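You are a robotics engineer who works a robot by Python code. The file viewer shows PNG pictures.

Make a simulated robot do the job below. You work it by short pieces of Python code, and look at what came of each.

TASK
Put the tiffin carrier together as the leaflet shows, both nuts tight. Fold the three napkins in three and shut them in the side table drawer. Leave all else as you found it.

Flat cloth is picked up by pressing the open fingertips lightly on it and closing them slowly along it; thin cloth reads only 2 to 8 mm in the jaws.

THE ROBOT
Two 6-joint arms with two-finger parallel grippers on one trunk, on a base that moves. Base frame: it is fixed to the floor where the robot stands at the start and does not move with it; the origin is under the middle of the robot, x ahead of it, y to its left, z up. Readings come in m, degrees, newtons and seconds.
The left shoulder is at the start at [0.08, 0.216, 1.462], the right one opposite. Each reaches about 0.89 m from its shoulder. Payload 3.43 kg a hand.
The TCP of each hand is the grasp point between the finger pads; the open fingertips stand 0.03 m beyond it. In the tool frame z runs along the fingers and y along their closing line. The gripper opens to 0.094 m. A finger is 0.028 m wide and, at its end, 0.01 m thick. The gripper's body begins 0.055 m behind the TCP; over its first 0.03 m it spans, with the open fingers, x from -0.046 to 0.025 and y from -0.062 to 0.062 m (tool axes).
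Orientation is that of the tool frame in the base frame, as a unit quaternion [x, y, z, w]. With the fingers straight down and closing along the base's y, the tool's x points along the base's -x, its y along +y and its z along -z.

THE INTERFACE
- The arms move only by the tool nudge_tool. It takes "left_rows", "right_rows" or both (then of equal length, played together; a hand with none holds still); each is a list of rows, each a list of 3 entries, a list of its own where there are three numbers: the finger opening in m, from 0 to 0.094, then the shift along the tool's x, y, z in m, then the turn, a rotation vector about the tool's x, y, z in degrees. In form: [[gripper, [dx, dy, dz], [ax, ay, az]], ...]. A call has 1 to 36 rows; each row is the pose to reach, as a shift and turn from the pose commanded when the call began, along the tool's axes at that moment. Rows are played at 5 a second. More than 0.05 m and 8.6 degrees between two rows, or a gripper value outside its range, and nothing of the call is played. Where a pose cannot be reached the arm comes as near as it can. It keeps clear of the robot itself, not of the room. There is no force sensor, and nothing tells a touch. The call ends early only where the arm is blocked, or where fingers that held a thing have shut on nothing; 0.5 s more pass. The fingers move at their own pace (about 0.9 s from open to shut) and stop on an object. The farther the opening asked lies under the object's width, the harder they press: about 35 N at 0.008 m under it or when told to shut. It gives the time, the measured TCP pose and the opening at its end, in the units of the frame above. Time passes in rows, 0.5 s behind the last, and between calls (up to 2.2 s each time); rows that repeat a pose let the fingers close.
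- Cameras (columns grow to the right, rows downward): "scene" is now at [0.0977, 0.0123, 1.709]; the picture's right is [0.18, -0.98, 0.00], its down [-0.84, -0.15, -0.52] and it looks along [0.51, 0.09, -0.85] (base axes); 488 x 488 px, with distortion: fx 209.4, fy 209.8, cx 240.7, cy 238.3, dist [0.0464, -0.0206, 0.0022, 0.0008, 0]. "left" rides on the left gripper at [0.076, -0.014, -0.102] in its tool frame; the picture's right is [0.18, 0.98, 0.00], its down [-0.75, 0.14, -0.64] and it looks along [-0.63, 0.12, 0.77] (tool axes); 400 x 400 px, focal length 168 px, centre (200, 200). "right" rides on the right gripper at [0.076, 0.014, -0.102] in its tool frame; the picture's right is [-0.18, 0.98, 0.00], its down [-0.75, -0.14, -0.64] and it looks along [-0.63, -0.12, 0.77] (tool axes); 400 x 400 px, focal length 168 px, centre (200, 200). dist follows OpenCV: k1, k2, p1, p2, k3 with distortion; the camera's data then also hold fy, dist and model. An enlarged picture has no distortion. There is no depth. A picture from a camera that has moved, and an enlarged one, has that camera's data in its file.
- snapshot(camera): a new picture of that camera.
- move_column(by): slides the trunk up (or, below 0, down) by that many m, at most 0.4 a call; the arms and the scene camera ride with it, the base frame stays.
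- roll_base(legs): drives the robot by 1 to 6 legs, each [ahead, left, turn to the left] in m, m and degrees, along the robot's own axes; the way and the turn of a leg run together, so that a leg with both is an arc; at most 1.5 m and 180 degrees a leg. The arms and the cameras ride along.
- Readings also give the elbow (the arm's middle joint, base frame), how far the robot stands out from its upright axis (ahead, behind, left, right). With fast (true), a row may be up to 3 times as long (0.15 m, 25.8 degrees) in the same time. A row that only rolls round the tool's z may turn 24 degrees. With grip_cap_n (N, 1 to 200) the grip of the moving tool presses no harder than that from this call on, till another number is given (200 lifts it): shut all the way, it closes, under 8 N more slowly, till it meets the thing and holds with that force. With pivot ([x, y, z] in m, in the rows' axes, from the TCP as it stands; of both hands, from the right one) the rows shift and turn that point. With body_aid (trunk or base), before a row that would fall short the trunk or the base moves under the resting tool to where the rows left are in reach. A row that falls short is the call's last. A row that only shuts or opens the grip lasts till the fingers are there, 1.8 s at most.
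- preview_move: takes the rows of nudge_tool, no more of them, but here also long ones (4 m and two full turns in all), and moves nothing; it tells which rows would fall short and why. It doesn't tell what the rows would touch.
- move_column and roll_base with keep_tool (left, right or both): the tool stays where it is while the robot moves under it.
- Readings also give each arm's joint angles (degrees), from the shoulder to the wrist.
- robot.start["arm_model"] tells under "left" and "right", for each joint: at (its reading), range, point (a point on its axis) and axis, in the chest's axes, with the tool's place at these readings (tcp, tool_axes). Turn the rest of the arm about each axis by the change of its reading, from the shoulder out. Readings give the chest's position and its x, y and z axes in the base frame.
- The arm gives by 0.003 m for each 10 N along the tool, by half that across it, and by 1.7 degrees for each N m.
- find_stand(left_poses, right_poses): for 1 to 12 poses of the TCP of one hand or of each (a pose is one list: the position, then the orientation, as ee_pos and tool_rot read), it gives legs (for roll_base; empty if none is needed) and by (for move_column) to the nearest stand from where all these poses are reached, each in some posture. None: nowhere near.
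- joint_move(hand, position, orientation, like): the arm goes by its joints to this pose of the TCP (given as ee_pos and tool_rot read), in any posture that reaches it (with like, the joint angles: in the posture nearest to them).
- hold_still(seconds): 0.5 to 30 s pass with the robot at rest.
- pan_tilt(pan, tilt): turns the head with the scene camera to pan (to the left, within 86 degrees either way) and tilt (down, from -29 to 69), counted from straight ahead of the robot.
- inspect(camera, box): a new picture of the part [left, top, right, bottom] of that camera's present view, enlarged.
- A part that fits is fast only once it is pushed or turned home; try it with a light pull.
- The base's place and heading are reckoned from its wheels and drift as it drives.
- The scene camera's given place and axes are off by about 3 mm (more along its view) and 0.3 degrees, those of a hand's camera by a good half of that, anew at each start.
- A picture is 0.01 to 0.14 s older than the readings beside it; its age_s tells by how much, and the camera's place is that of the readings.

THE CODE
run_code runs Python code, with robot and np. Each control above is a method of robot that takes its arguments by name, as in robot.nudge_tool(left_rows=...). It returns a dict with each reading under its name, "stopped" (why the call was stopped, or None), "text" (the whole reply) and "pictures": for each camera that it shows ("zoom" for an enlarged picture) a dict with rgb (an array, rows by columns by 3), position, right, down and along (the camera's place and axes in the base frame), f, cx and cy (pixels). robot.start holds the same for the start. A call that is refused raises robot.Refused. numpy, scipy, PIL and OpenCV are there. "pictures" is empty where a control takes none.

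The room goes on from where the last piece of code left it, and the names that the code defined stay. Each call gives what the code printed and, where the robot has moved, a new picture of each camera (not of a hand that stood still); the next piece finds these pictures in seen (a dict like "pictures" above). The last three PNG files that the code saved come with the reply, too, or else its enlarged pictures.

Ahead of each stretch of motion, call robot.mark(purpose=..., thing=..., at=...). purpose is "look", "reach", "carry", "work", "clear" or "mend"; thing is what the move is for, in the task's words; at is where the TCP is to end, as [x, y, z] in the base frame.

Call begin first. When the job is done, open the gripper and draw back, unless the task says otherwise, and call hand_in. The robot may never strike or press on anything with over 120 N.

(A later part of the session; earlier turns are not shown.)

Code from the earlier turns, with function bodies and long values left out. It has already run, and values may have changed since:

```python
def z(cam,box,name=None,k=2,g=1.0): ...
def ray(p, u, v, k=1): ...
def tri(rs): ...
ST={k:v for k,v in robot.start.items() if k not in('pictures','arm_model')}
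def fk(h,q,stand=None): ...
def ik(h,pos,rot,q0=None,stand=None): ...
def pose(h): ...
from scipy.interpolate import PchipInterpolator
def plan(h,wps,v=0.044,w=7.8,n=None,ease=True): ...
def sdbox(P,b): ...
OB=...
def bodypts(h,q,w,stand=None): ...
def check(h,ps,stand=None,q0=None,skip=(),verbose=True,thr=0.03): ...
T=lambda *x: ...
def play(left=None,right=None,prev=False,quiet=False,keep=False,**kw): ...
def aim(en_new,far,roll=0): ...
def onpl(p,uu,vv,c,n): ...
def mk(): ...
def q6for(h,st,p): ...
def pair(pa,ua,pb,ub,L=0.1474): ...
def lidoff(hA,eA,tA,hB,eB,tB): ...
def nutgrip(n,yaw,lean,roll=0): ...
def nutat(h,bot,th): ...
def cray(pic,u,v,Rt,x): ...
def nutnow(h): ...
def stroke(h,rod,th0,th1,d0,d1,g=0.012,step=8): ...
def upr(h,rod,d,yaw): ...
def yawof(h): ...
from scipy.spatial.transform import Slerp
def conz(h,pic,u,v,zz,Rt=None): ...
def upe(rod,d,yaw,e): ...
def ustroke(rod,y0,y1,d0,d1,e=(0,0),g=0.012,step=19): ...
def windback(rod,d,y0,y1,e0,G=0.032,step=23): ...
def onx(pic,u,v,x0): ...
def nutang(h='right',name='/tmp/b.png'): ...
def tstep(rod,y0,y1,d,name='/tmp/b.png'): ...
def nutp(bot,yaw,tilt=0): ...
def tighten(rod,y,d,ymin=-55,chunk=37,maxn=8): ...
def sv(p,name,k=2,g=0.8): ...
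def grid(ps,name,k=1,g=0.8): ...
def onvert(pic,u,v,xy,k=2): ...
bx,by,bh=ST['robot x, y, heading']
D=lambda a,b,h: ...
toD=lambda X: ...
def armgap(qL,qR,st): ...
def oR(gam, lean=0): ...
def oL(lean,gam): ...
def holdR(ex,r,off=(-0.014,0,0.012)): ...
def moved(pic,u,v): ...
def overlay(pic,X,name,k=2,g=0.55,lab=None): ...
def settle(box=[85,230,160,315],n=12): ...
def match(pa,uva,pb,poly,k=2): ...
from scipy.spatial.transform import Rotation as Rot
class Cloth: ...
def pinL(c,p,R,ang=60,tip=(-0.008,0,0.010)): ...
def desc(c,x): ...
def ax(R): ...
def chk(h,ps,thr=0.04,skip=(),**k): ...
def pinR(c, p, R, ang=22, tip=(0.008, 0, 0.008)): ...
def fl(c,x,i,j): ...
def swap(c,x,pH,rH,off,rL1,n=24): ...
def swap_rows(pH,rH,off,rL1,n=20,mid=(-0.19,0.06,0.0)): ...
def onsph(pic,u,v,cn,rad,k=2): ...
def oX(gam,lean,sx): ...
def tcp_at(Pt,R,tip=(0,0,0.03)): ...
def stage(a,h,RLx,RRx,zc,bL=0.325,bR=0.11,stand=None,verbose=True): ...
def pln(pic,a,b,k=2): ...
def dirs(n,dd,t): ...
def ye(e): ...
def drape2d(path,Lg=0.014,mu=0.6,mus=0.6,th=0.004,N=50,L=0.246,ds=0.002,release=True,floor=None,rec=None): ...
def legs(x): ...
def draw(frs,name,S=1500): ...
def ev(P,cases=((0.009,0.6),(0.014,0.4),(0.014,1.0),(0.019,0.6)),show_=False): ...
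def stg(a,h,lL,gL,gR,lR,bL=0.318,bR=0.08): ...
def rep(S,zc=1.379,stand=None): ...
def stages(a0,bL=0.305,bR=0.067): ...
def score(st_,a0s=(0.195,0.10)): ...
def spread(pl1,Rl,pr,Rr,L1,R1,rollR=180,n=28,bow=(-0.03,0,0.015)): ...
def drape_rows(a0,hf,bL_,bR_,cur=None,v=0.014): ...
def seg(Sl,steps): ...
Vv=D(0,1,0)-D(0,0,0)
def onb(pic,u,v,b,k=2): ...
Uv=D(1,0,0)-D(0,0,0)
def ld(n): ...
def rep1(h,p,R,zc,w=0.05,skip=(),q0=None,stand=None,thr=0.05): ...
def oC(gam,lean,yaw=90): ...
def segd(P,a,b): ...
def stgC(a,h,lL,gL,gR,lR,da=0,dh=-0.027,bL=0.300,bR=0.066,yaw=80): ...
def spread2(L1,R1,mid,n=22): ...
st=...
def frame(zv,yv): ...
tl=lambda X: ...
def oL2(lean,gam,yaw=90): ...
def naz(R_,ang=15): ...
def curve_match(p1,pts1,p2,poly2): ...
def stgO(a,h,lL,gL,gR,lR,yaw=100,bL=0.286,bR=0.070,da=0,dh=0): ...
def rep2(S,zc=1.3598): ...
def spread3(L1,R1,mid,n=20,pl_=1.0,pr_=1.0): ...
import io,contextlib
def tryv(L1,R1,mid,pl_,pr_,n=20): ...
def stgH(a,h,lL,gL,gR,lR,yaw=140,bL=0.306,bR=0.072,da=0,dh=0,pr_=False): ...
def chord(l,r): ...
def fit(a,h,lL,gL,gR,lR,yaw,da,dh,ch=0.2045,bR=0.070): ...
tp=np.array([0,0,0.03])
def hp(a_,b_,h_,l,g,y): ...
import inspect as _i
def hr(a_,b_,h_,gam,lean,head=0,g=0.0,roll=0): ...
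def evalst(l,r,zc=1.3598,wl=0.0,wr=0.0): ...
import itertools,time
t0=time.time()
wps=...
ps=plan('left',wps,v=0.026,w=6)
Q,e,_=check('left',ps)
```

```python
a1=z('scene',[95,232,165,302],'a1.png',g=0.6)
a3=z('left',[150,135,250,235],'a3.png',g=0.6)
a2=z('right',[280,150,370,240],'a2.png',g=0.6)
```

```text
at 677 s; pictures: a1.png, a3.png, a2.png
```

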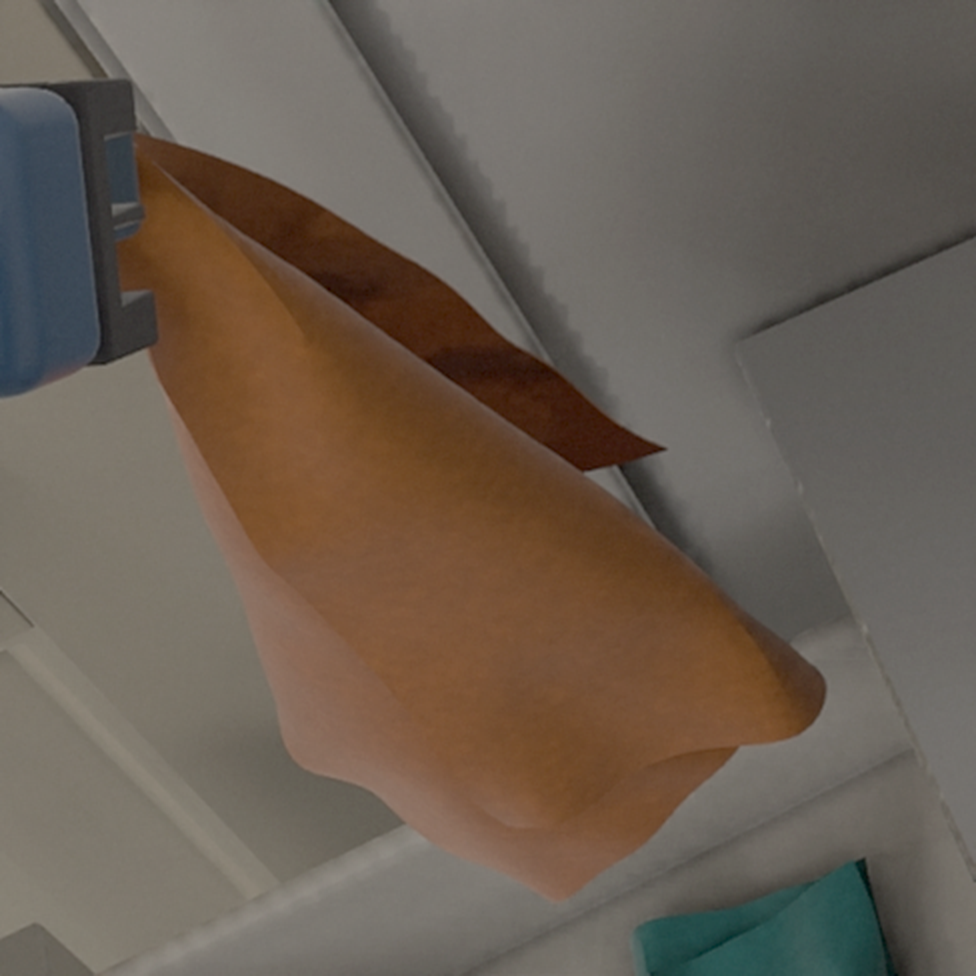

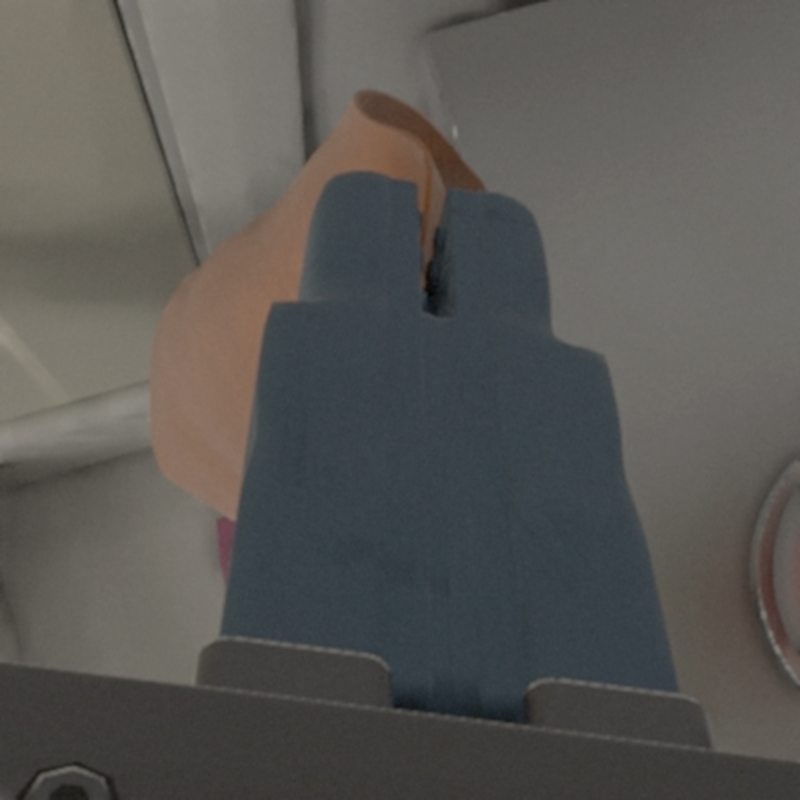

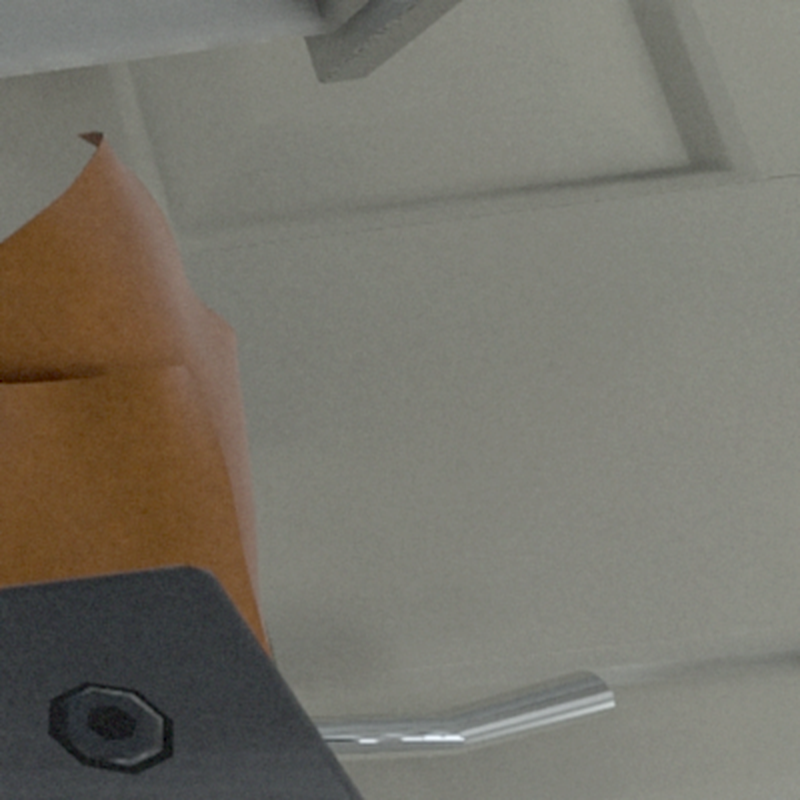

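```python
pl,Rl=pose('left'); tipw=pl+Rl.apply(tp)
X,e=T((a1,515,828),(a2,187,365)); print('K3',toD(X),np.round(e,4),np.linalg.norm(X-tipw))
X,e=T((a1,560,900),(a2,102,140)); print('K2',toD(X),np.round(e,4),np.linalg.norm(X-tipw))
X,e=T((a1,292,755),(a2,235,328)); print('leftfold',toD(X),np.round(e,4),np.linalg.norm(X-tipw))
a2b=z('right',[255,150,355,250],'a2.png',g=0.6)
o,d=ray(a1,665,450,2)
for s in np.arange(0.7,1.0,0.002):
    P=o+d/np.linalg.norm(d)*s
    if abs(np.linalg.norm(P-tipw)-0.228)<0.001: print('K1 cand',toD(P))
# clamp from the earlier views
s1=z('scene',[130,288,166,324]); s2=z('right',[255,110,315,170]); w_=hp(0.142,0.288,0.078,32,15,106)
tool=lambda X:(w_[1].inv().apply(X-w_[0])*1000).round(1)
with contextlib.redirect_stdout(io.StringIO()):
    M1=match(s1,[(255,410),(280,460),(310,530),(328,600)],s2,[(385,460),(385,430),(390,390),(410,340),(440,260),(470,170),(500,100)])
    M2=match(s1,[(370,213),(410,208),(455,235),(480,290)],s2,[(290,520),(275,522),(240,515),(207,470),(205,430),(220,370)])
print('free',tool(M1)); print('far',tool(M2))
def onpad(p,u,v):
    o,d=ray(p,u,v,2); n=w_[1].apply([0,1,0]); return tool(o+d*((w_[0]-o)@n)/(d@n))
print('pad plane',[onpad(s1,*uv) for uv in [(255,410),(280,460),(370,213),(410,208),(345,208)]])
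print('right',[onpad(s2,*uv) for uv in [(385,430),(390,390),(275,522),(240,515),(278,550)]])
```

```text
K3 [0.1461 0.238  0.2221] [0.0004 0.0004] 0.23877758166587087
K2 [0.1373 0.2655 0.1458] [0.0004 0.0004] 0.31482395476453784
leftfold [0.0933 0.3116 0.1955] [0.0033 0.0033] 0.2762554705893284
K1 cand [0.2155 0.312  0.2488]
free [[-19.5  -0.9  35.8]
 [-24.1   6.3  37.8]
 [-28.9  17.9  37.2]
 [-36.2  26.1  38.7]]
far [[  7.8 -11.8  51.9]
 [  4.9 -13.9  63.9]
 [ 10.3   0.8  56.7]
 [  5.9   8.4  59.2]]
pad plane [array([-18.7,  -0. ,  34.5]), array([-29.5,  -0. ,  47.3]), array([17. , -0. , 34.5]), array([17.1, -0. , 43.3]), array([18.4,  0. , 28. ])]
right [array([-17. ,  -0. ,  33.9]), array([-24.5,  -0. ,  39.5]), array([10.4,  0. , 36.8]), array([13.1, -0. , 43.7]), array([14.9, -0. , 31.8])]
at 679 s; pictures: a2.png
```

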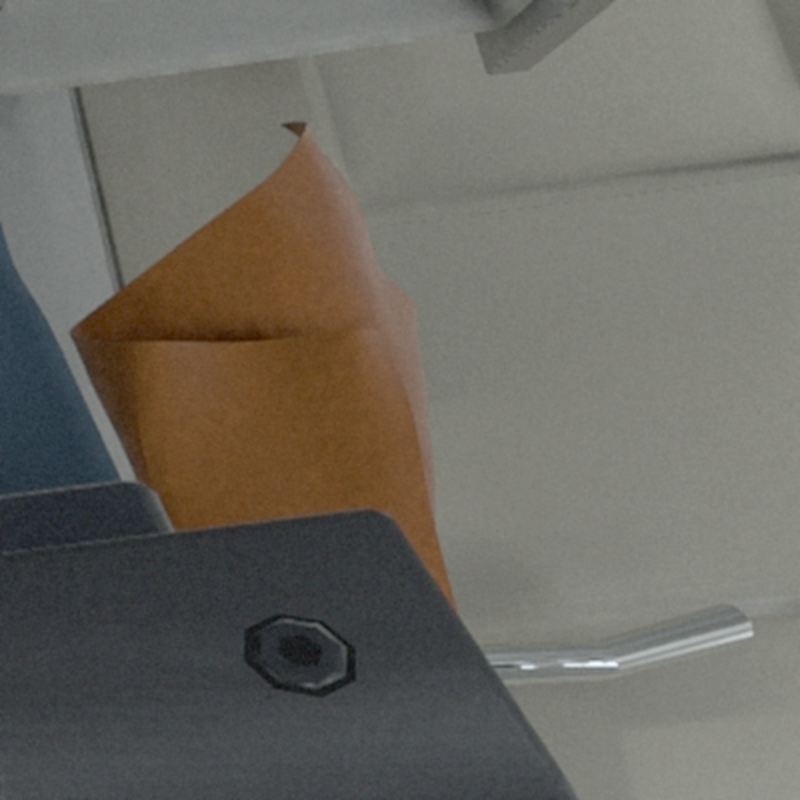

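```python
BD=np.c_[Uv,Vv,[0,0,1]]
def dsc(x):
    if isinstance(x,Rot):
        M=BD.T@x.as_matrix(); return 'x%s y%s z%s'%(M[:,0].round(2),M[:,1].round(2),M[:,2].round(2))
    x=np.array(x,float); return '%s D%s'%(x.round(3),toD(x).round(3)) if x.shape==(3,) else str(x.shape)
for k in ['pH','rH','off','rL1','pR0','RR0','pL0','RL0','pH2','rH2','K3','K0','K1','K2']:
    if k in globals():
        try: print(k,dsc(globals()[k]))
        except Exception as e: print(k,type(globals()[k]))
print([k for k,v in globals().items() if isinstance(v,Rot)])
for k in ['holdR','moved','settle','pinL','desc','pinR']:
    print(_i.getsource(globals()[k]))
```

```text
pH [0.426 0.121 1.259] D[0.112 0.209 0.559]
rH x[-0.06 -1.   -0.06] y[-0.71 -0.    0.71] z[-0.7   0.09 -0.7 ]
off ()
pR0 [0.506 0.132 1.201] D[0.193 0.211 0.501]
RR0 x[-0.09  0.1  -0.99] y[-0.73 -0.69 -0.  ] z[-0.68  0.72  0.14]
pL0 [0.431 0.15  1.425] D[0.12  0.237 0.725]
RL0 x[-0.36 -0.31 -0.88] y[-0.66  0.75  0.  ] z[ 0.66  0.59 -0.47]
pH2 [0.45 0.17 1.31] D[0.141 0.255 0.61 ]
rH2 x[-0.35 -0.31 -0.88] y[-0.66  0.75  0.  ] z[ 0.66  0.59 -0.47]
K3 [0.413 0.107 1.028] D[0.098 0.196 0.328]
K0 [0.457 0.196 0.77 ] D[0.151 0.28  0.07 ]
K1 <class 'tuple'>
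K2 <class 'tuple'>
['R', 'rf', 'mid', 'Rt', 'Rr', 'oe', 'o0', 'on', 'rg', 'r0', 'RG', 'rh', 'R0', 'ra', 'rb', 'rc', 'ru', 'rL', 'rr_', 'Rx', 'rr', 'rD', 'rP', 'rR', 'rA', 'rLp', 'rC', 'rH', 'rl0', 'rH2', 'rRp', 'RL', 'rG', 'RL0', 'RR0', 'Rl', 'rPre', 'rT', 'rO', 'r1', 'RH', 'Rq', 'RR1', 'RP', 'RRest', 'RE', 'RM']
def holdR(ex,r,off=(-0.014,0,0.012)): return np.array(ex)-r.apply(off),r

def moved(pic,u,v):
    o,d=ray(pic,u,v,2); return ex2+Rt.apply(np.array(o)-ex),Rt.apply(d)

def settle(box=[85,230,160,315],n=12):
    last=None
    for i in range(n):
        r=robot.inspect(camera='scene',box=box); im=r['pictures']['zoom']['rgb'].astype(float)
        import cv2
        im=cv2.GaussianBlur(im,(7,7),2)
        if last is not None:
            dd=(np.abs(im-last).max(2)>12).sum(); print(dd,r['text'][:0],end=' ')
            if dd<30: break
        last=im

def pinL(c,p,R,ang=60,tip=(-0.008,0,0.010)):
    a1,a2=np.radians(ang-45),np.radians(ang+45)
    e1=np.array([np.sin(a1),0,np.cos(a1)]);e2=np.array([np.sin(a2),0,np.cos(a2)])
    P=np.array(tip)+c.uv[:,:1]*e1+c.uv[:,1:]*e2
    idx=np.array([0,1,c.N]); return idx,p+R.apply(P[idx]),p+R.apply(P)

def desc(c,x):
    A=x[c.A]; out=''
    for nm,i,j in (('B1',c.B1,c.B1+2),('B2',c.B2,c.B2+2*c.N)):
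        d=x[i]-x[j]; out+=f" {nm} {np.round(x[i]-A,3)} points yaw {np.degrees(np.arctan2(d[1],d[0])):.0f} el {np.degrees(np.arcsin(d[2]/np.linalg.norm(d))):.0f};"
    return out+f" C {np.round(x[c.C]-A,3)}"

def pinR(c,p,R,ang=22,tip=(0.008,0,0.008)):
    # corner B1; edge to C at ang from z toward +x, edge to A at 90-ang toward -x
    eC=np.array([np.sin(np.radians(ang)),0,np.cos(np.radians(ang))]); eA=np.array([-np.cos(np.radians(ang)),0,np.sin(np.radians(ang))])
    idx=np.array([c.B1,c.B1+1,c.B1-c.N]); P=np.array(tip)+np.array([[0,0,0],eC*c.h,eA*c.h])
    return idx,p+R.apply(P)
at 679 s; pictures: none, as the robot has not moved
```

```python
import matplotlib
```

```text
Traceback (most recent call last):
  File "code452", line 1, in <module>
    import matplotlib
ModuleNotFoundError: No module named 'matplotlib'
at 679 s; pictures: none, as the robot has not moved
```

```python
from PIL import Image,ImageDraw
def RD(R_): return Rot.from_matrix(BD.T@R_.as_matrix())
# corner A held; uv[:,0] runs along the far edge (to B1=K1), uv[:,1] along the free edge (to B2=K3)
def pinA(cl,tipD,Rd,ang=25):
    e1=np.array([np.sin(np.radians(ang)),0,np.cos(np.radians(ang))]); e2=np.array([-np.cos(np.radians(ang)),0,np.sin(np.radians(ang))])
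    P=np.array([0.009,0,-0.009])+cl.uv[:,:1]*e1+cl.uv[:,1:]*e2
    idx=np.array([0,1,cl.N]); return idx,np.array(tipD)+Rd.apply(P[idx])
def init(cl,tipD):
    r=np.linalg.norm(cl.uv,axis=1); th=np.degrees(np.arctan2(cl.uv[:,1],cl.uv[:,0]))  # 0: K1, 90: K3
    T_=[0,30,45,72,90]; Pp=np.array([[0.27,0.24],[-0.22,0.22],[-0.03,0.03],[0.24,-0.02],[-0.02,-0.08]])
    xy=PchipInterpolator(T_,Pp)(th); d=np.c_[xy,-np.sqrt(1-(xy**2).sum(1))]
    return np.array(tipD)+r[:,None]*d
def rpt(cl,x):
    out=''
    for nm,i,j in (('K1',cl.B1,cl.B1+2),('K3',cl.B2,cl.B2+2*cl.N)):
        d=x[i]-x[j]; far=np.linalg.norm(cl.uv-cl.uv[i],axis=1)>0.09
        gap=np.linalg.norm(x[far]-x[i],axis=1).min()
        out+=f" {nm} {np.round(x[i],3)} out {np.degrees(np.arctan2(d[1],d[0]))%360:.0f} el {np.degrees(np.arcsin(d[2]/np.linalg.norm(d))):.0f} gap {gap:.3f};"
    return out+f" K2 {np.round(x[cl.C],3)}"
def topview(cl,xs,name):
    W=300; im=Image.new('RGB',(W*min(4,len(xs)),W*((len(xs)+3)//4)),'white'); dr=ImageDraw.Draw(im)
    for k,x in enumerate(xs):
        o=np.array([W*(k%4+0.5),W*(k//4+0.5)]); f=lambda P:[tuple(o+1300*np.array([p[0]-x[0,0],-(p[1]-x[0,1])])) for p in P]
        N=cl.N; g=x.reshape(N,N,3)
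        dr.line(f(g[:,0]),fill='red',width=2); dr.line(f(g[0,:]),fill='blue',width=2); dr.line(f(g[-1,:]),fill='orange',width=3); dr.line(f(g[:,-1]),fill='cyan',width=3)
    im.save(name)
tipD=toD(tipw); R0d=RD(Rl); res={}
t0=time.time()
for Lg in (0.015,0.02,0.03):
    cl=Cloth(N=13,Lg=Lg,dc=0.012); x=init(cl,tipD); x=cl.relax(x,[pinA(cl,tipD,R0d)],steps=300,reg=5.); res[Lg]=(cl,x); print(Lg,rpt(cl,x),round(time.time()-t0,1))
topview(cl,[v[1] for v in res.values()],'m.png')
```

```text
0.015  K1 [0.178 0.203 0.232] out 243 el 19 gap 0.015; K3 [0.224 0.218 0.23 ] out 4 el 23 gap 0.036; K2 [0.126 0.3   0.101] 1.4
0.02  K1 [0.218 0.201 0.241] out 272 el 26 gap 0.012; K3 [0.216 0.195 0.231] out 350 el 23 gap 0.012; K2 [0.124 0.303 0.102] 2.1
0.03  K1 [0.293 0.299 0.263] out 338 el 37 gap 0.091; K3 [0.16  0.128 0.249] out 306 el 32 gap 0.091; K2 [0.134 0.292 0.1  ] 2.9
at 679 s; pictures: m.png
```

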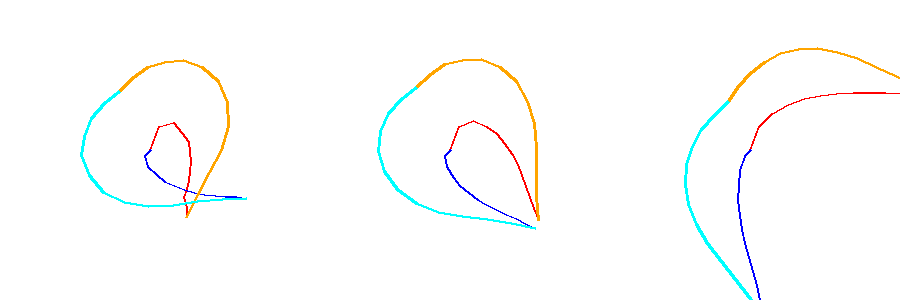

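```python
def rfr(head,el,roll):
    "right hand: fingers at heading head (from U), elevation el; roll 0: x down, closing level; roll 90: x toward +U side"
    zv=np.array([np.cos(np.radians(head))*np.cos(np.radians(el)),np.sin(np.radians(head))*np.cos(np.radians(el)),np.sin(np.radians(el))])
    s=np.array([np.sin(np.radians(head)),-np.cos(np.radians(head)),0]); dn=np.cross(zv,s); dn=dn if dn[2]<0 else -dn
    xv=np.cos(np.radians(roll))*dn+np.sin(np.radians(roll))*s
    return Rot.from_matrix(BD@np.c_[xv,np.cross(zv,xv),zv])
print(dsc(rfr(90,0,0)),'|',dsc(oR(90,0)),'|',dsc(rfr(80,30,60)))
print(ST['trunk travel left (down, up)'])
def ev2(l,r,zc,wr=0.04):
    st_=(bx,by,bh,zc)
    ql,el=ik('left',l[0],l[1],q0=[-8,28,0,120,5,-100,165],stand=st_)
    best=None
    for q0 in ([-50,10,0,90,-100,-50,90],[-50,10,0,90,80,50,-90],[-50,10,0,90,-130,-60,150]):
        qr,er=ik('right',r[0],r[1],q0=q0,stand=st_)
        if best is None or er<best[1]-1e-4: best=(qr,er)
    qr,er=best; cl=1.;who=''
    for h,q,w in (('left',ql,0),('right',qr,wr)):
        for part,P in bodypts(h,q,w,st_).items():
            for n,b in OB.items():
                d=(sdbox(P[:,:3],b)-P[:,3]).min()
                if d<cl: cl=d;who=h[0]+part+'-'+n
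    return ql.round(),round(el,3),qr.round(),round(er,3),armgap(ql,qr,st_),round(float(cl),3),who
for (a_,b_,h_) in [(0.15,0.255,0.60),(0.15,0.27,0.70),(0.20,0.27,0.70),(0.17,0.25,0.78)]:
    l=hp(a_,b_,h_,20,48,140)
    for hd,el,ro in [(85,30,70),(75,20,45),(70,10,25),(90,40,90)]:
        R_=rfr(hd,el,ro); r=(D(a_+0.005,b_-0.01,h_-0.235)-R_.apply(tp),R_,0.04)
        print((a_,b_,h_),(hd,el,ro),*ev2(l,r,1.3598))
```

```text
x[-0.  0. -1.] y[-1. -0.  0.] z[-0.  1.  0.] | x[ 0. -0. -1.] y[-1. -0.  0.] z[-0.  1. -0.] | x[ 0.9   0.1  -0.43] y[-0.42  0.51 -0.75] z[0.15 0.85 0.5 ]
[-0.691, 0.149]
(0.15, 0.255, 0.6) (85, 30, 70) [  -9.   45.    0.  124.    4. -115.  165.] 0.013 [ -44.   21.    0.   59. -134.  -59.   55.] 0.0 0.092 0.048 rhand-stack
(0.15, 0.255, 0.6) (75, 20, 45) [  -9.   45.    0.  124.    4. -115.  165.] 0.013 [ -48.   23.    0.   63. -115.  -63.   60.] 0.0 0.051 0.094 rhand-stack
(0.15, 0.255, 0.6) (70, 10, 25) [  -9.   45.    0.  124.    4. -115.  165.] 0.013 [ -50.   25.    0.   68. -100.  -67.   66.] 0.0 0.01 0.117 rhand-stack
(0.15, 0.255, 0.6) (90, 40, 90) [  -9.   45.    0.  124.    4. -115.  165.] 0.013 [ -41.   26.    0.   46. -150.  -68.   52.] 0.0 0.117 0.027 rhand-stack
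(0.15, 0.27, 0.7) (85, 30, 70) [  -8.   58.    0.  116.    6. -115.  166.] 0.035 [ -43.   21.    0.   78. -123.  -46.   38.] 0.0 0.052 0.059 rhand-stack
(0.15, 0.27, 0.7) (75, 20, 45) [  -8.   58.    0.  116.    6. -115.  166.] 0.035 [ -47.   25.    0.   79. -105.  -56.   42.] 0.0 0.016 0.098 rhand-stack
(0.15, 0.27, 0.7) (70, 10, 25) [  -8.   58.    0.  116.    6. -115.  166.] 0.035 [-49.  28.   0.  81. -92. -64.  49.] 0.0 -0.025 0.14 rhand-stack
(0.15, 0.27, 0.7) (90, 40, 90) [  -8.   58.    0.  116.    6. -115.  166.] 0.035 [ -40.   22.    0.   70. -144.  -50.   40.] 0.0 0.076 0.048 rhand-stack
(0.2, 0.27, 0.7) (85, 30, 70) [ -16.   60.    0.  113.   -2. -115.  166.] 0.028 [ -38.   16.    0.   85. -123.  -41.   39.] 0.0 0.066 0.025 rhand-stack
(0.2, 0.27, 0.7) (75, 20, 45) [ -16.   60.    0.  113.   -2. -115.  166.] 0.028 [ -43.   19.    0.   87. -103.  -51.   40.] 0.0 0.027 0.053 rhand-stack
(0.2, 0.27, 0.7) (70, 10, 25) [ -16.   60.    0.  113.   -2. -115.  166.] 0.028 [-45.  22.   0.  90. -89. -60.  45.] 0.0 -0.015 0.094 rhand-stack
(0.2, 0.27, 0.7) (90, 40, 90) [ -16.   60.    0.  113.   -2. -115.  166.] 0.028 [ -35.   18.    0.   77. -146.  -45.   43.] 0.0 0.089 0.022 rhand-handle
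(0.17, 0.25, 0.78) (85, 30, 70) [ -12.   68.    0.  112.    2. -115.  166.] 0.059 [ -42.   19.    0.   96. -108.  -39.   17.] 0.0 0.013 0.1 rhand-handle
(0.17, 0.25, 0.78) (75, 20, 45) [ -12.   68.    0.  112.    2. -115.  166.] 0.059 [-47.  24.   0.  96. -94. -53.  23.] 0.0 -0.013 0.132 rhand-stack
(0.17, 0.25, 0.78) (70, 10, 25) [ -12.   68.    0.  112.    2. -115.  166.] 0.059 [-49.  28.   0.  96. -85. -64.  32.] 0.0 -0.049 0.167 rhand-stack
(0.17, 0.25, 0.78) (90, 40, 90) [ -12.   68.    0.  112.    2. -115.  166.] 0.059 [ -39.   19.    0.   90. -133.  -37.   25.] 0.0 0.033 0.087 rhand-handle
at 679 s; pictures: none, as the robot has not moved
```

```python
l=hp(0.15,0.27,0.59,20,49,142)
R_=rfr(80,25,55); Kx=D(0.15,0.25,0.35); r=(Kx-R_.apply([0,0,0.03+0.075]),R_,0.04)
print(*ev2(l,r,1.3598))
pr,Rr=pose('right')
midR=Slerp([0,1],Rot.concatenate([Rr,R_]))(0.5)
pR=plan('right',[(D(0.235,0.06,0.31),midR,0.045),r],v=0.03,w=7)
pL=plan('left',[l],n=len(pR))
Qa,ea,_=check('left',pL);Qb,eb,_=check('right',pR,thr=0.06)
print([armgap(x,y,st) for x,y in zip(Qa,Qb)])
play(left=pL,right=pR,prev=True);
```

```text
[  -9.   46.    0.  121.    4. -115.  167.] 0.0 [ -53.   18.    0.   58. -123.  -70.   61.] 0.0 0.068 0.08 rhand-table
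left 15 rows, ik err 0.001 q end [  -9.   46.    0.  122.    4. -115.  167.] min [  -9.   29.    0.  122.    4. -115.  167.] max [  -8.   46.    0.  123.    6. -104.  169.] step 1.0
   near: {}
right 15 rows, ik err 0.0 q end [ -53.   18.    0.   59. -123.  -70.   61.] min [ -58.  -21.    0.   59. -123.  -87.   19.] max [-32.  18.   0. 143. -17. -67.  61.] step 10.0
   near: {('hand', 'rodR'): (0.052, 5)}
[0.185, 0.159, 0.131, 0.105, 0.081, 0.06, 0.046, 0.036, 0.03, 0.032, 0.041, 0.049, 0.053, 0.062, 0.067]
15 rows: right hand would fall short: row 10, 11, 12, 13, 14, 15 (row 10: the arm would meet the robot's body; short by 0.012 m and 4.0 degrees; another posture of the arm reaches the last pose; with body_aid the robot looks for a place from which the rows are in reach)
at 679 s; pictures: scene
```

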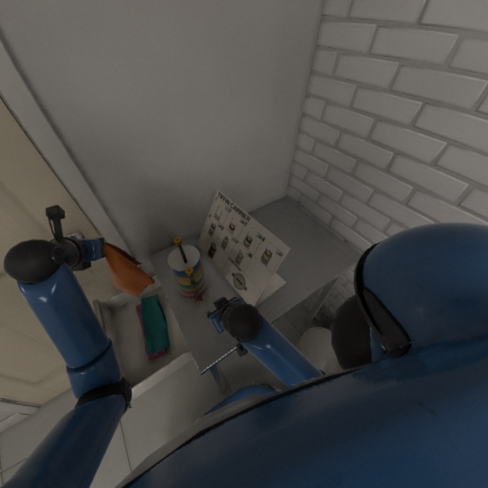

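```python
print(Qb.round())
def pv(l,r,via=None):
    pR=plan('right',(via or [])+[r],v=0.03,w=7); pL=plan('left',[l],n=len(pR))
    with contextlib.redirect_stdout(io.StringIO()):
        Qa,ea,_=check('left',pL);Qb,eb,wb=check('right',pR); t=play(left=pL,right=pR,prev=True)['text']
    print(len(pR),Qb[-1].round(),'q1min',Qb[:,0].min().round(),'gap',min(armgap(x,y,st) for x,y in zip(Qa,Qb)),min((v[0],k) for k,v in wb.items()),t[:150]); return pL,pR
for (a_,b_) in [(0.15,0.27),(0.19,0.28)]:
  for hd,el,ro in [(80,25,55),(90,30,70),(75,20,45)]:
    for back in (0.05,-0.03):
        l=hp(a_,b_,0.59,20,49,142); R_=rfr(hd,el,ro); Kx=D(a_,b_-0.02,0.35); r=(Kx-R_.apply([0,0,0.03+back]),R_,0.04)
        midR=Slerp([0,1],Rot.concatenate([Rr,R_]))(0.5)
        print((a_,b_),(hd,el,ro),back,end=' '); pv(l,r,[(D(0.235,0.11,0.32),midR,0.045)])
```

```text
[[ -32.  -21.    0.  143.  -17.  -87.   19.]
 [ -40.  -19.    0.  140.  -26.  -86.   23.]
 [ -46.  -16.    0.  137.  -35.  -85.   25.]
 [ -50.  -14.    0.  133.  -43.  -84.   27.]
 [ -54.  -11.    0.  128.  -51.  -82.   28.]
 [ -56.   -8.    0.  122.  -58.  -80.   30.]
 [ -58.   -6.    0.  116.  -65.  -77.   31.]
 [ -58.   -3.    0.  110.  -72.  -74.   33.]
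 [ -58.   -0.    0.  103.  -79.  -72.   36.]
 [ -58.    3.    0.   96.  -87.  -69.   40.]
 [ -58.    6.    0.   88.  -95.  -68.   44.]
 [ -57.    9.    0.   80. -104.  -67.   49.]
 [ -55.   13.    0.   71. -112.  -67.   54.]
 [ -54.   16.    0.   63. -120.  -69.   59.]
 [ -53.   18.    0.   59. -123.  -70.   61.]]
(0.15, 0.27) (80, 25, 55) 0.05 15 [ -51.   20.    0.   58. -124.  -67.   62.] q1min -53.0 gap 0.006 (0.016, ('hand', 'rodR')) every row is in reach
(0.15, 0.27) (80, 25, 55) -0.03 15 [ -44.   27.    0.   53. -126.  -60.   64.] q1min -51.0 gap 0.001 (0.025, ('hand', 'rodR')) right hand would fall short: row 10, 11 (row 10: the arm would meet the other arm; short by 0.021 m and 6.0 degrees; another posture of the arm reache
(0.15, 0.27) (90, 30, 70) 0.05 17 [ -46.   16.    0.   59. -138.  -60.   61.] q1min -51.0 gap 0.024 (0.021, ('hand', 'rodR')) every row is in reach
(0.15, 0.27) (90, 30, 70) -0.03 17 [ -41.   24.    0.   54. -140.  -55.   63.] q1min -51.0 gap 0.018 (0.026, ('hand', 'rodR')) every row is in reach
(0.15, 0.27) (75, 20, 45) 0.05 14 [ -53.   22.    0.   60. -115.  -70.   63.] q1min -54.0 gap -0.007 (0.015, ('hand', 'rodR')) every row is in reach
(0.15, 0.27) (75, 20, 45) -0.03 14 [ -46.   28.    0.   55. -117.  -63.   65.] q1min -51.0 gap -0.011 (0.024, ('hand', 'rodR')) right hand would fall short: row 9, 10, 11, 12, 13 (row 9: the arm would meet the other arm; short by 0.015 m and 4.0 degrees; another posture of the 
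(0.19, 0.28) (80, 25, 55) 0.05 15 [ -46.   16.    0.   64. -125.  -62.   62.] q1min -51.0 gap 0.002 (0.022, ('hand', 'rodR')) left hand would fall short: row 9, 10 (row 9: the arm would meet the other arm; short by 0.01 m and 0.0 degrees; another posture of the arm reaches th
(0.19, 0.28) (80, 25, 55) -0.03 15 [ -40.   23.    0.   59. -128.  -55.   65.] q1min -51.0 gap -0.003 (0.025, ('hand', 'stack')) left hand would fall short: row 10, 11, 12, 13, 14 (row 10: the arm would meet the other arm; short by 0.007 m and 0.0 degrees; another posture of the
(0.19, 0.28) (90, 30, 70) 0.05 17 [ -41.   13.    0.   64. -140.  -56.   64.] q1min -51.0 gap 0.018 (0.022, ('hand', 'stack')) every row is in reach
(0.19, 0.28) (90, 30, 70) -0.03 17 [ -36.   21.    0.   59. -143.  -50.   66.] q1min -52.0 gap 0.014 (0.005, ('hand', 'stack')) every row is in reach
(0.19, 0.28) (75, 20, 45) 0.05 14 [ -49.   17.    0.   66. -116.  -65.   62.] q1min -52.0 gap -0.01 (0.021, ('hand', 'rodR')) left hand would fall short: row 9, 10, 11 (row 9: the arm would meet the other arm; short by 0.008 m and 0.0 degrees; another posture of the arm reach
(0.19, 0.28) (75, 20, 45) -0.03 14 [ -41.   24.    0.   61. -117.  -58.   65.] q1min -51.0 gap -0.014 (0.027, ('hand', 'stack')) left hand would fall short: row 9, 10, 11, 12, 13, 14 (row 9: the arm would meet the other arm; short by 0.009 m and 0.0 degrees; another posture of t
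at 679 s; pictures: scene
```

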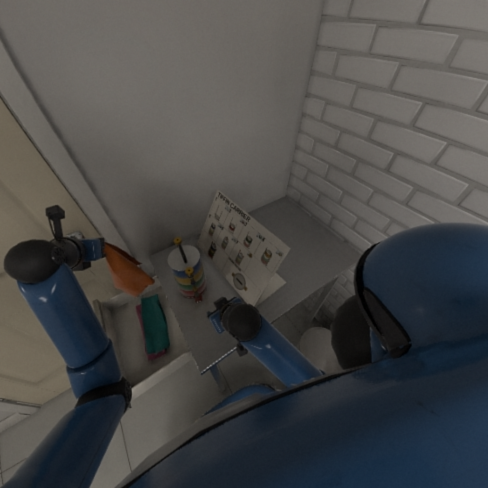

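```python
l=hp(0.15,0.27,0.59,20,49,142)
R_=rfr(82,27,58); Kx=D(0.15,0.25,0.35); r=(Kx-R_.apply([0,0,0.03+0.065]),R_,0.04)
q0=np.array(ST['right_joint angles']); q1,e=ik('right',r[0],r[1],q0=[-50,18,0,59,-125,-66,62]); print(q1.round(),e)
def jpath(h,q0,q1,pw,fr=(0.25,0.5,0.75),g=0.04):
    out=[]
    for s in fr:
        q=q0+(q1-q0)*s**np.array(pw); p,M,_=fk(h,q,None); out.append((p,Rot.from_matrix(M),g))
    return out
for pw in [(0.6,1,1,1,1,1,1),(0.5,1.3,1,0.9,0.9,1,1),(0.4,1.3,1,1,0.8,1,1),(0.4,1.1,1,1.1,0.8,1,1)]:
    via=jpath('right',q0,q1,pw); print(pw,[toD(v[0]).round(2).tolist() for v in via]); pL,pR=pv(l,r,via)
```

```text
[ -51.   19.    0.   57. -127.  -68.   62.] 1.4222038175246515e-08
(0.6, 1, 1, 1, 1, 1, 1) [[0.36, 0.05, 0.24], [0.34, 0.11, 0.25], [0.26, 0.15, 0.28]]
17 [ -51.   19.    0.   57. -127.  -68.   62.] q1min -51.0 gap 0.07 (-0.016, ('hand', 'stack')) every row is in reach
(0.5, 1.3, 1, 0.9, 0.9, 1, 1) [[0.38, 0.02, 0.21], [0.35, 0.08, 0.21], [0.27, 0.14, 0.26]]
18 [ -51.   19.    0.   57. -127.  -68.   62.] q1min -51.0 gap 0.076 (-0.008, ('hand', 'stack')) every row is in reach
(0.4, 1.3, 1, 1, 0.8, 1, 1) [[0.38, 0.03, 0.24], [0.35, 0.09, 0.25], [0.26, 0.14, 0.28]]
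18 [ -51.   19.    0.   57. -127.  -68.   62.] q1min -51.0 gap 0.076 (-0.011, ('hand', 'rodR')) every row is in reach
(0.4, 1.1, 1, 1.1, 0.8, 1, 1) [[0.36, 0.04, 0.27], [0.33, 0.1, 0.28], [0.25, 0.14, 0.3]]
17 [ -51.   19.    0.   57. -127.  -68.   62.] q1min -51.0 gap 0.064 (-0.01, ('hand', 'rodR')) every row is in reach
at 679 s; pictures: scene
```

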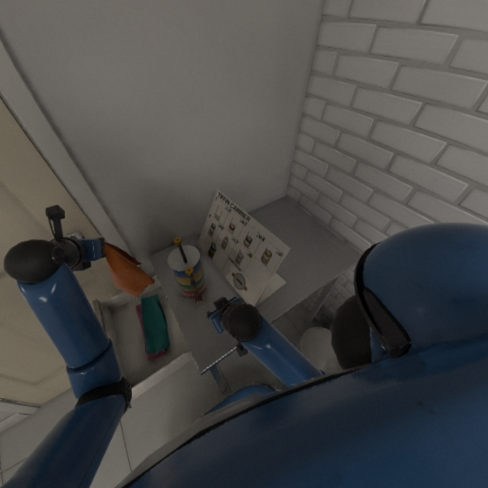

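```python
for via in ([(D(0.27,0.04,0.29),rfr(108,-25,15),0.045),(D(0.18,0.115,0.305),rfr(97,8,40),0.04)],
            [(D(0.26,0.035,0.28),rfr(112,-22,15),0.045),(D(0.17,0.11,0.295),rfr(100,10,40),0.04)]):
    pL,pR=pv(l,r,via)
    Qb,eb,wb=check('right',pR,thr=0.06)
```

```text
18 [ -51.   19.    0.   57. -127.  -68.   62.] q1min -51.0 gap 0.068 (0.046, ('hand', 'rodR')) every row is in reach
right 18 rows, ik err 0.0 q end [ -51.   19.    0.   57. -127.  -68.   62.] min [ -51.  -25.    0.   57. -127.  -84.    5.] max [-28.  19.   0. 144. -10. -37.  63.] step 15.0
   near: {('hand', 'rodR'): (0.046, 5), ('hand', 'stack'): (0.056, 8)}
19 [ -51.   19.    0.   57. -127.  -68.   62.] q1min -51.0 gap 0.07 (0.056, ('hand', 'rodR')) every row is in reach
right 19 rows, ik err 0.0 q end [ -51.   19.    0.   57. -127.  -68.   62.] min [ -51.  -27.    0.   57. -127.  -84.    2.] max [-28.  19.   0. 144.  -7. -31.  68.] step 17.0
   near: {('hand', 'rodR'): (0.056, 5)}
at 679 s; pictures: scene
```

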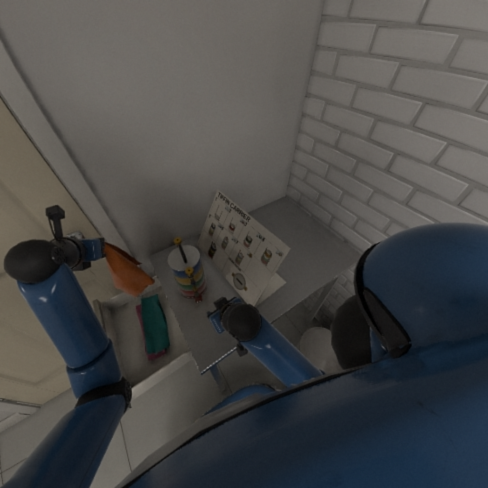

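```python
via=[(D(0.265,0.037,0.287),rfr(106,-25,15),0.045),(D(0.175,0.112,0.302),rfr(95,8,40),0.04)]
pL,pR=pv(l,r,via)
robot.mark(purpose='reach',thing='orange napkin',at=list(r[0]))
res_=play(left=pL,right=pR)
settle([90,205,170,290])
a1=z('scene',[70,195,170,295],'a1.png',g=0.6)
a2=z('right',[80,40,320,280],'a2.png',g=0.6)
```

```text
18 [ -51.   19.    0.   57. -127.  -68.   62.] q1min -52.0 gap 0.064 (0.051, ('hand', 'rodR')) every row is in reach
left 18 rows; off mm [ 0.1 -0.5 -0.7] deg [ 0.31 -0.11  0.05] w 0.0016
right 18 rows; off mm [-0.1  0.3 -0.5] deg [-0.22 -0.22 -0.01] w 0.0398
0
at 684 s; pictures: scene, right, left, a1.png, a2.png
```

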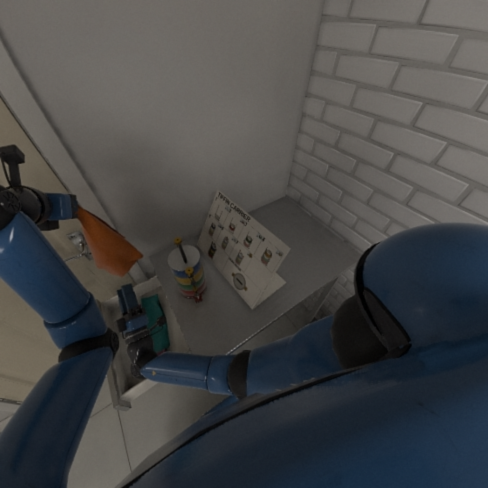

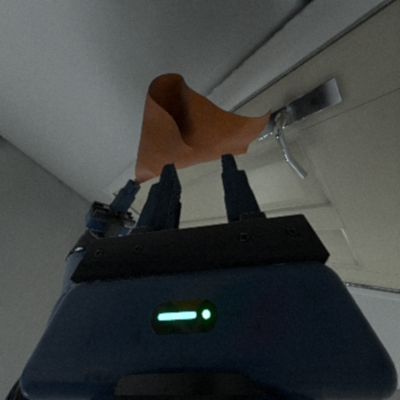

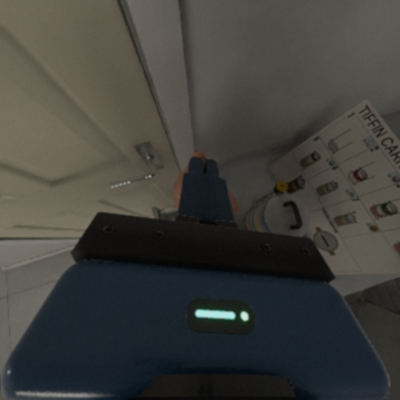

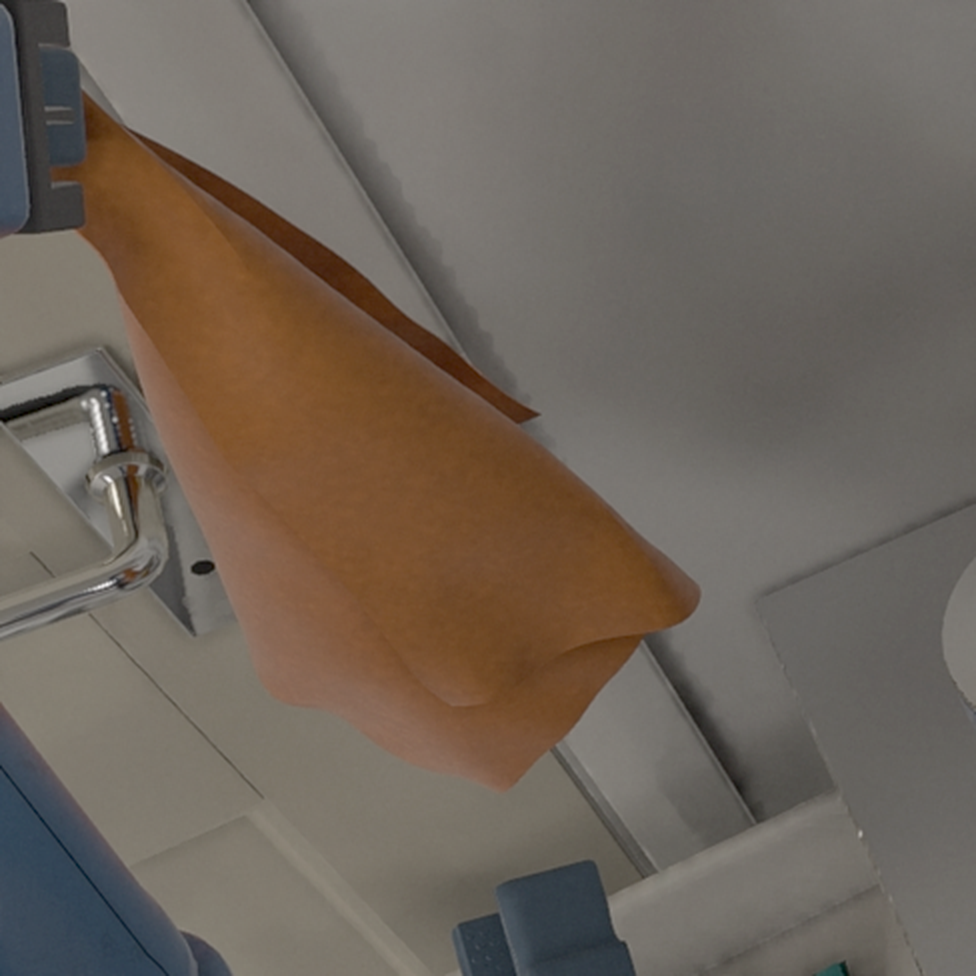

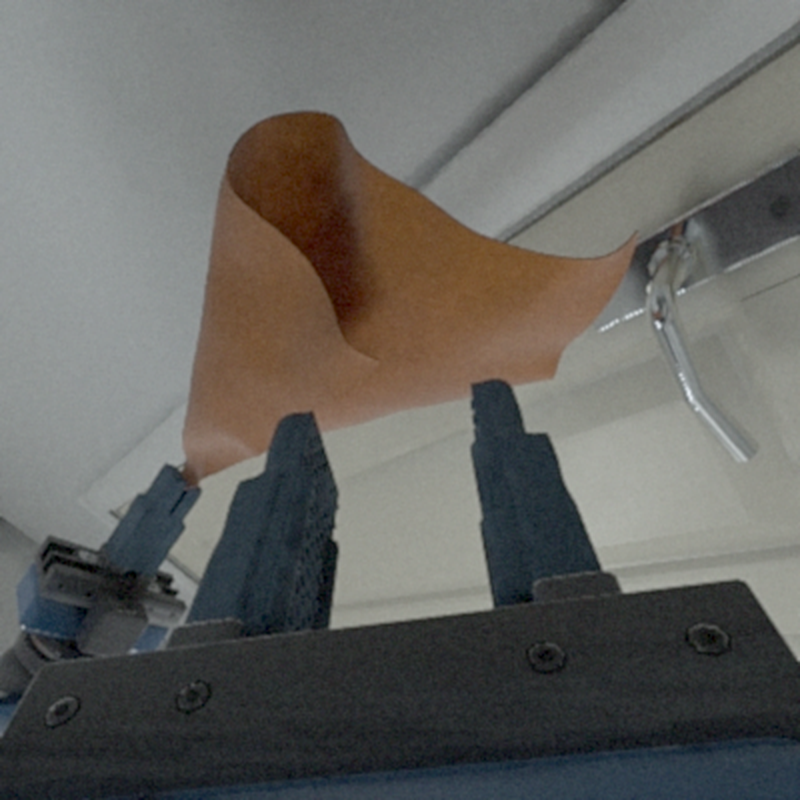

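```python
a1=z('scene',[104,244,148,288],'a1.png',g=0.6)
a2=z('right',[135,60,245,170],'a2.png',g=0.6)
a2w=z('right',[80,40,320,280])
```

```text
at 684 s; pictures: a1.png, a2.png
```

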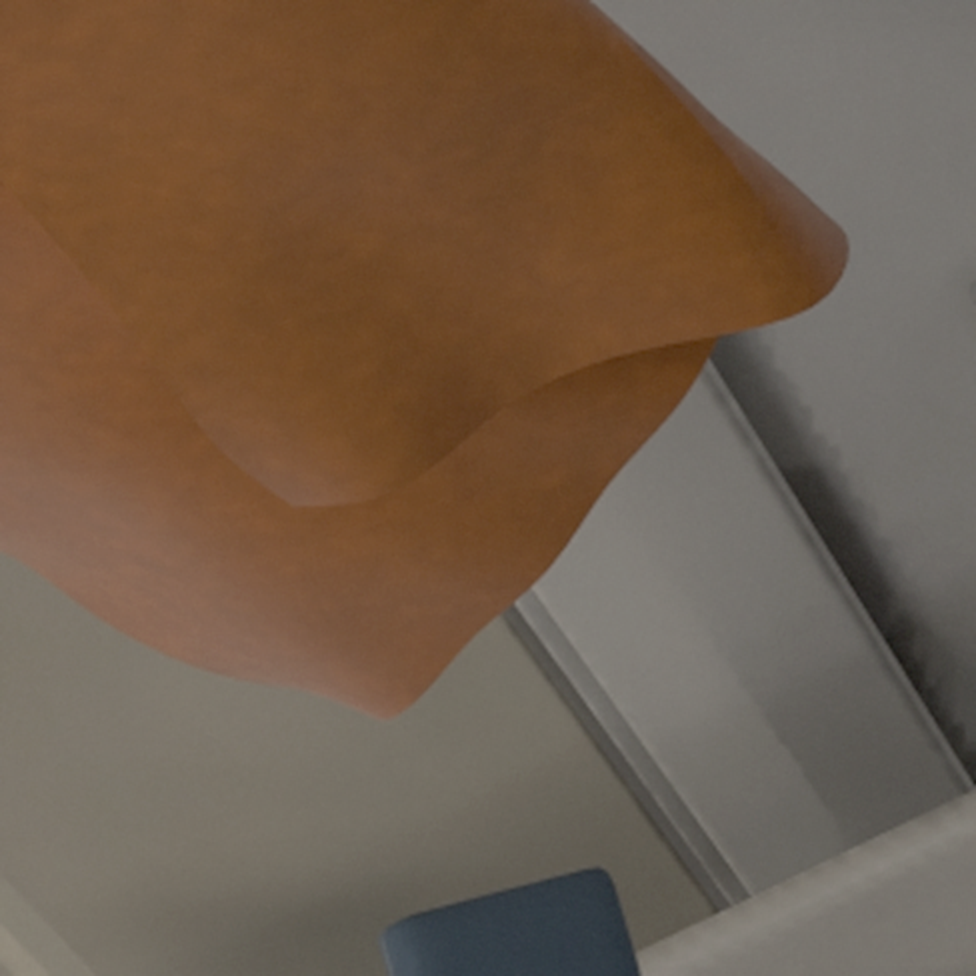

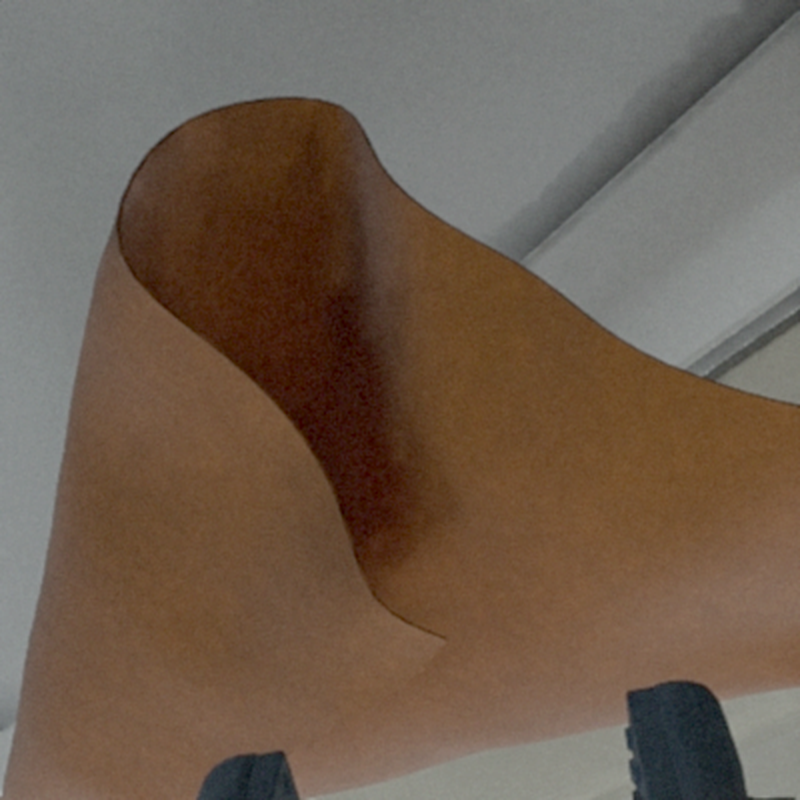

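```python
X,e=T((a1,297,505),(a2,447,639)); print('K3',toD(X),np.round(e,4)); K3w=X
edgeR=[(447,639),(410,625),(375,595),(352,540),(330,480),(295,425),(250,378),(200,337),(150,293),(122,250),(120,210),(145,158),(190,120),(240,101),(300,97),(345,107),(368,140),(390,178),(440,218),(520,264),(580,310),(640,352),(720,382),(800,405)]
def mt(pa,uv,pb,poly):
    poly=np.array(poly,float); P=np.vstack([np.linspace(poly[i],poly[i+1],12) for i in range(len(poly)-1)]); ra=ray(pa,*uv,2)
    es=[tri([ra,ray(pb,*q,2)]) for q in P]; ee=np.array([x[1][0] for x in es])
    for i in range(len(ee)):
        if ee[i]<0.0008 and (i==0 or ee[i]<=ee[i-1]) and (i==len(ee)-1 or ee[i]<ee[i+1]): print(uv,P[i].round(),toD(es[i][0]).round(4),round(ee[i],4))
for uv in [(380,497),(450,455),(520,400),(620,358),(720,335),(810,305),(848,250),(690,395),(610,487),(555,562),(470,640)]: mt(a1,uv,a2,edgeR)
X,e=T((a1,390,718),(a2w,600,256)); print('low',toD(X),np.round(e,4))
X,e=T((a1,390,718),(a2w,637,232)); print('low',toD(X),np.round(e,4))
pr,Rr=pose('right'); print('F1',toD(pr+Rr.apply([0,0.02,0.03])),'F2',toD(pr+Rr.apply([0,-0.02,0.03])),dsc(Rr))
```

```text
K3 [0.1516 0.2514 0.3558] [0.0019 0.0019]
(380, 497) [373. 590.] [0.164  0.2456 0.3569] 0.0
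(380, 497) [698. 374.] [0.1557 0.2873 0.3127] 0.0
(450, 455) [346. 524.] [0.1742 0.2489 0.3555] 0.0001
(450, 455) [618. 337.] [0.1678 0.2838 0.3187] 0.0
(520, 400) [314. 455.] [0.185  0.2532 0.3557] 0.0001
(520, 400) [547. 285.] [0.1802 0.2837 0.3239] 0.0001
(620, 358) [250. 378.] [0.1992 0.2528 0.3558] 0.0002
(620, 358) [447. 222.] [0.196  0.2785 0.3289] 0.0
(720, 335) [168. 309.] [0.213  0.2485 0.3562] 0.0
(720, 335) [370. 143.] [0.2102 0.2741 0.3293] 0.0
(810, 305) [120. 210.] [0.2256 0.2499 0.3529] 0.0001
(810, 305) [245. 101.] [0.2243 0.2656 0.3362] 0.0001
(690, 395) [209. 344.] [0.2055 0.2449 0.3509] 0.0002
(690, 395) [200. 337.] [0.2063 0.2445 0.3511] 0.0006
(690, 395) [404. 189.] [0.2027 0.2686 0.3254] 0.0001
(610, 487) [291. 421.] [0.1905 0.2408 0.344 ] 0.0
(610, 487) [513. 260.] [0.1864 0.2664 0.3161] 0.0002
(610, 487) [520. 264.] [0.1858 0.2668 0.3157] 0.0007
(555, 562) [334. 491.] [0.1798 0.2349 0.3405] 0.0001
(555, 562) [585. 314.] [0.1749 0.2629 0.3093] 0.0
(470, 640) [375. 595.] [0.166  0.2279 0.3405] 0.0
(470, 640) [705. 377.] [0.1587 0.2638 0.3   ] 0.0
low [0.1397 0.2715 0.2818] [0.0017 0.0017]
low [0.138  0.2796 0.2726] [0.0016 0.0016]
F1 [0.1324 0.2021 0.3047] F2 [0.1512 0.184  0.3351] x[ 0.87  0.12 -0.47] y[-0.47  0.45 -0.76] z[0.12 0.88 0.45]
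at 684 s; pictures: none, as the robot has not moved
```

```python
def f1(P,R_,w): return (D(*P)-R_.apply([0,w/2,0.03]),R_,w)
R1=rfr(80,38,62); print(dsc(R1))
wps=[f1((0.168,0.245,0.322),rfr(81,35,61),0.046),f1((0.176,0.266,0.340),R1,0.046),f1((0.175,0.277,0.362),R1,0.046)]
ps=plan('right',wps,v=0.012,w=4)
Qb,eb,wb=check('right',ps,thr=0.06); print(min(armgap(np.array(ST['left_joint angles']),q,st) for q in Qb))
t=play(right=ps,prev=True)['text']
if 'every row' in t:
    robot.mark(purpose='reach',thing='orange napkin',at=list(wps[-1][0]))
    play(right=ps)
    settle([90,205,170,290])
    a1=z('scene',[95,230,155,290],'a1.png',g=0.6)
    a2=z('right',[120,70,290,240],'a2.png',g=0.6)
```

```text
x[ 0.92  0.13 -0.37] y[-0.37  0.62 -0.7 ] z[0.14 0.78 0.62]
right 11 rows, ik err 0.0 q end [ -40.   27.    0.   48. -142.  -69.   70.] min [ -50.   19.    0.   43. -143.  -73.   63.] max [ -40.   27.    0.   57. -129.  -68.   72.] step 3.0
   near: {('hand', 'stack'): (0.029, 7)}
0.08
11 rows: every row is in reach
right 11 rows; off mm [0.9 0.1 0.1] deg [-0.08  0.17 -0.03] w 0.0456
0
at 687 s; pictures: scene, right, a1.png, a2.png
```

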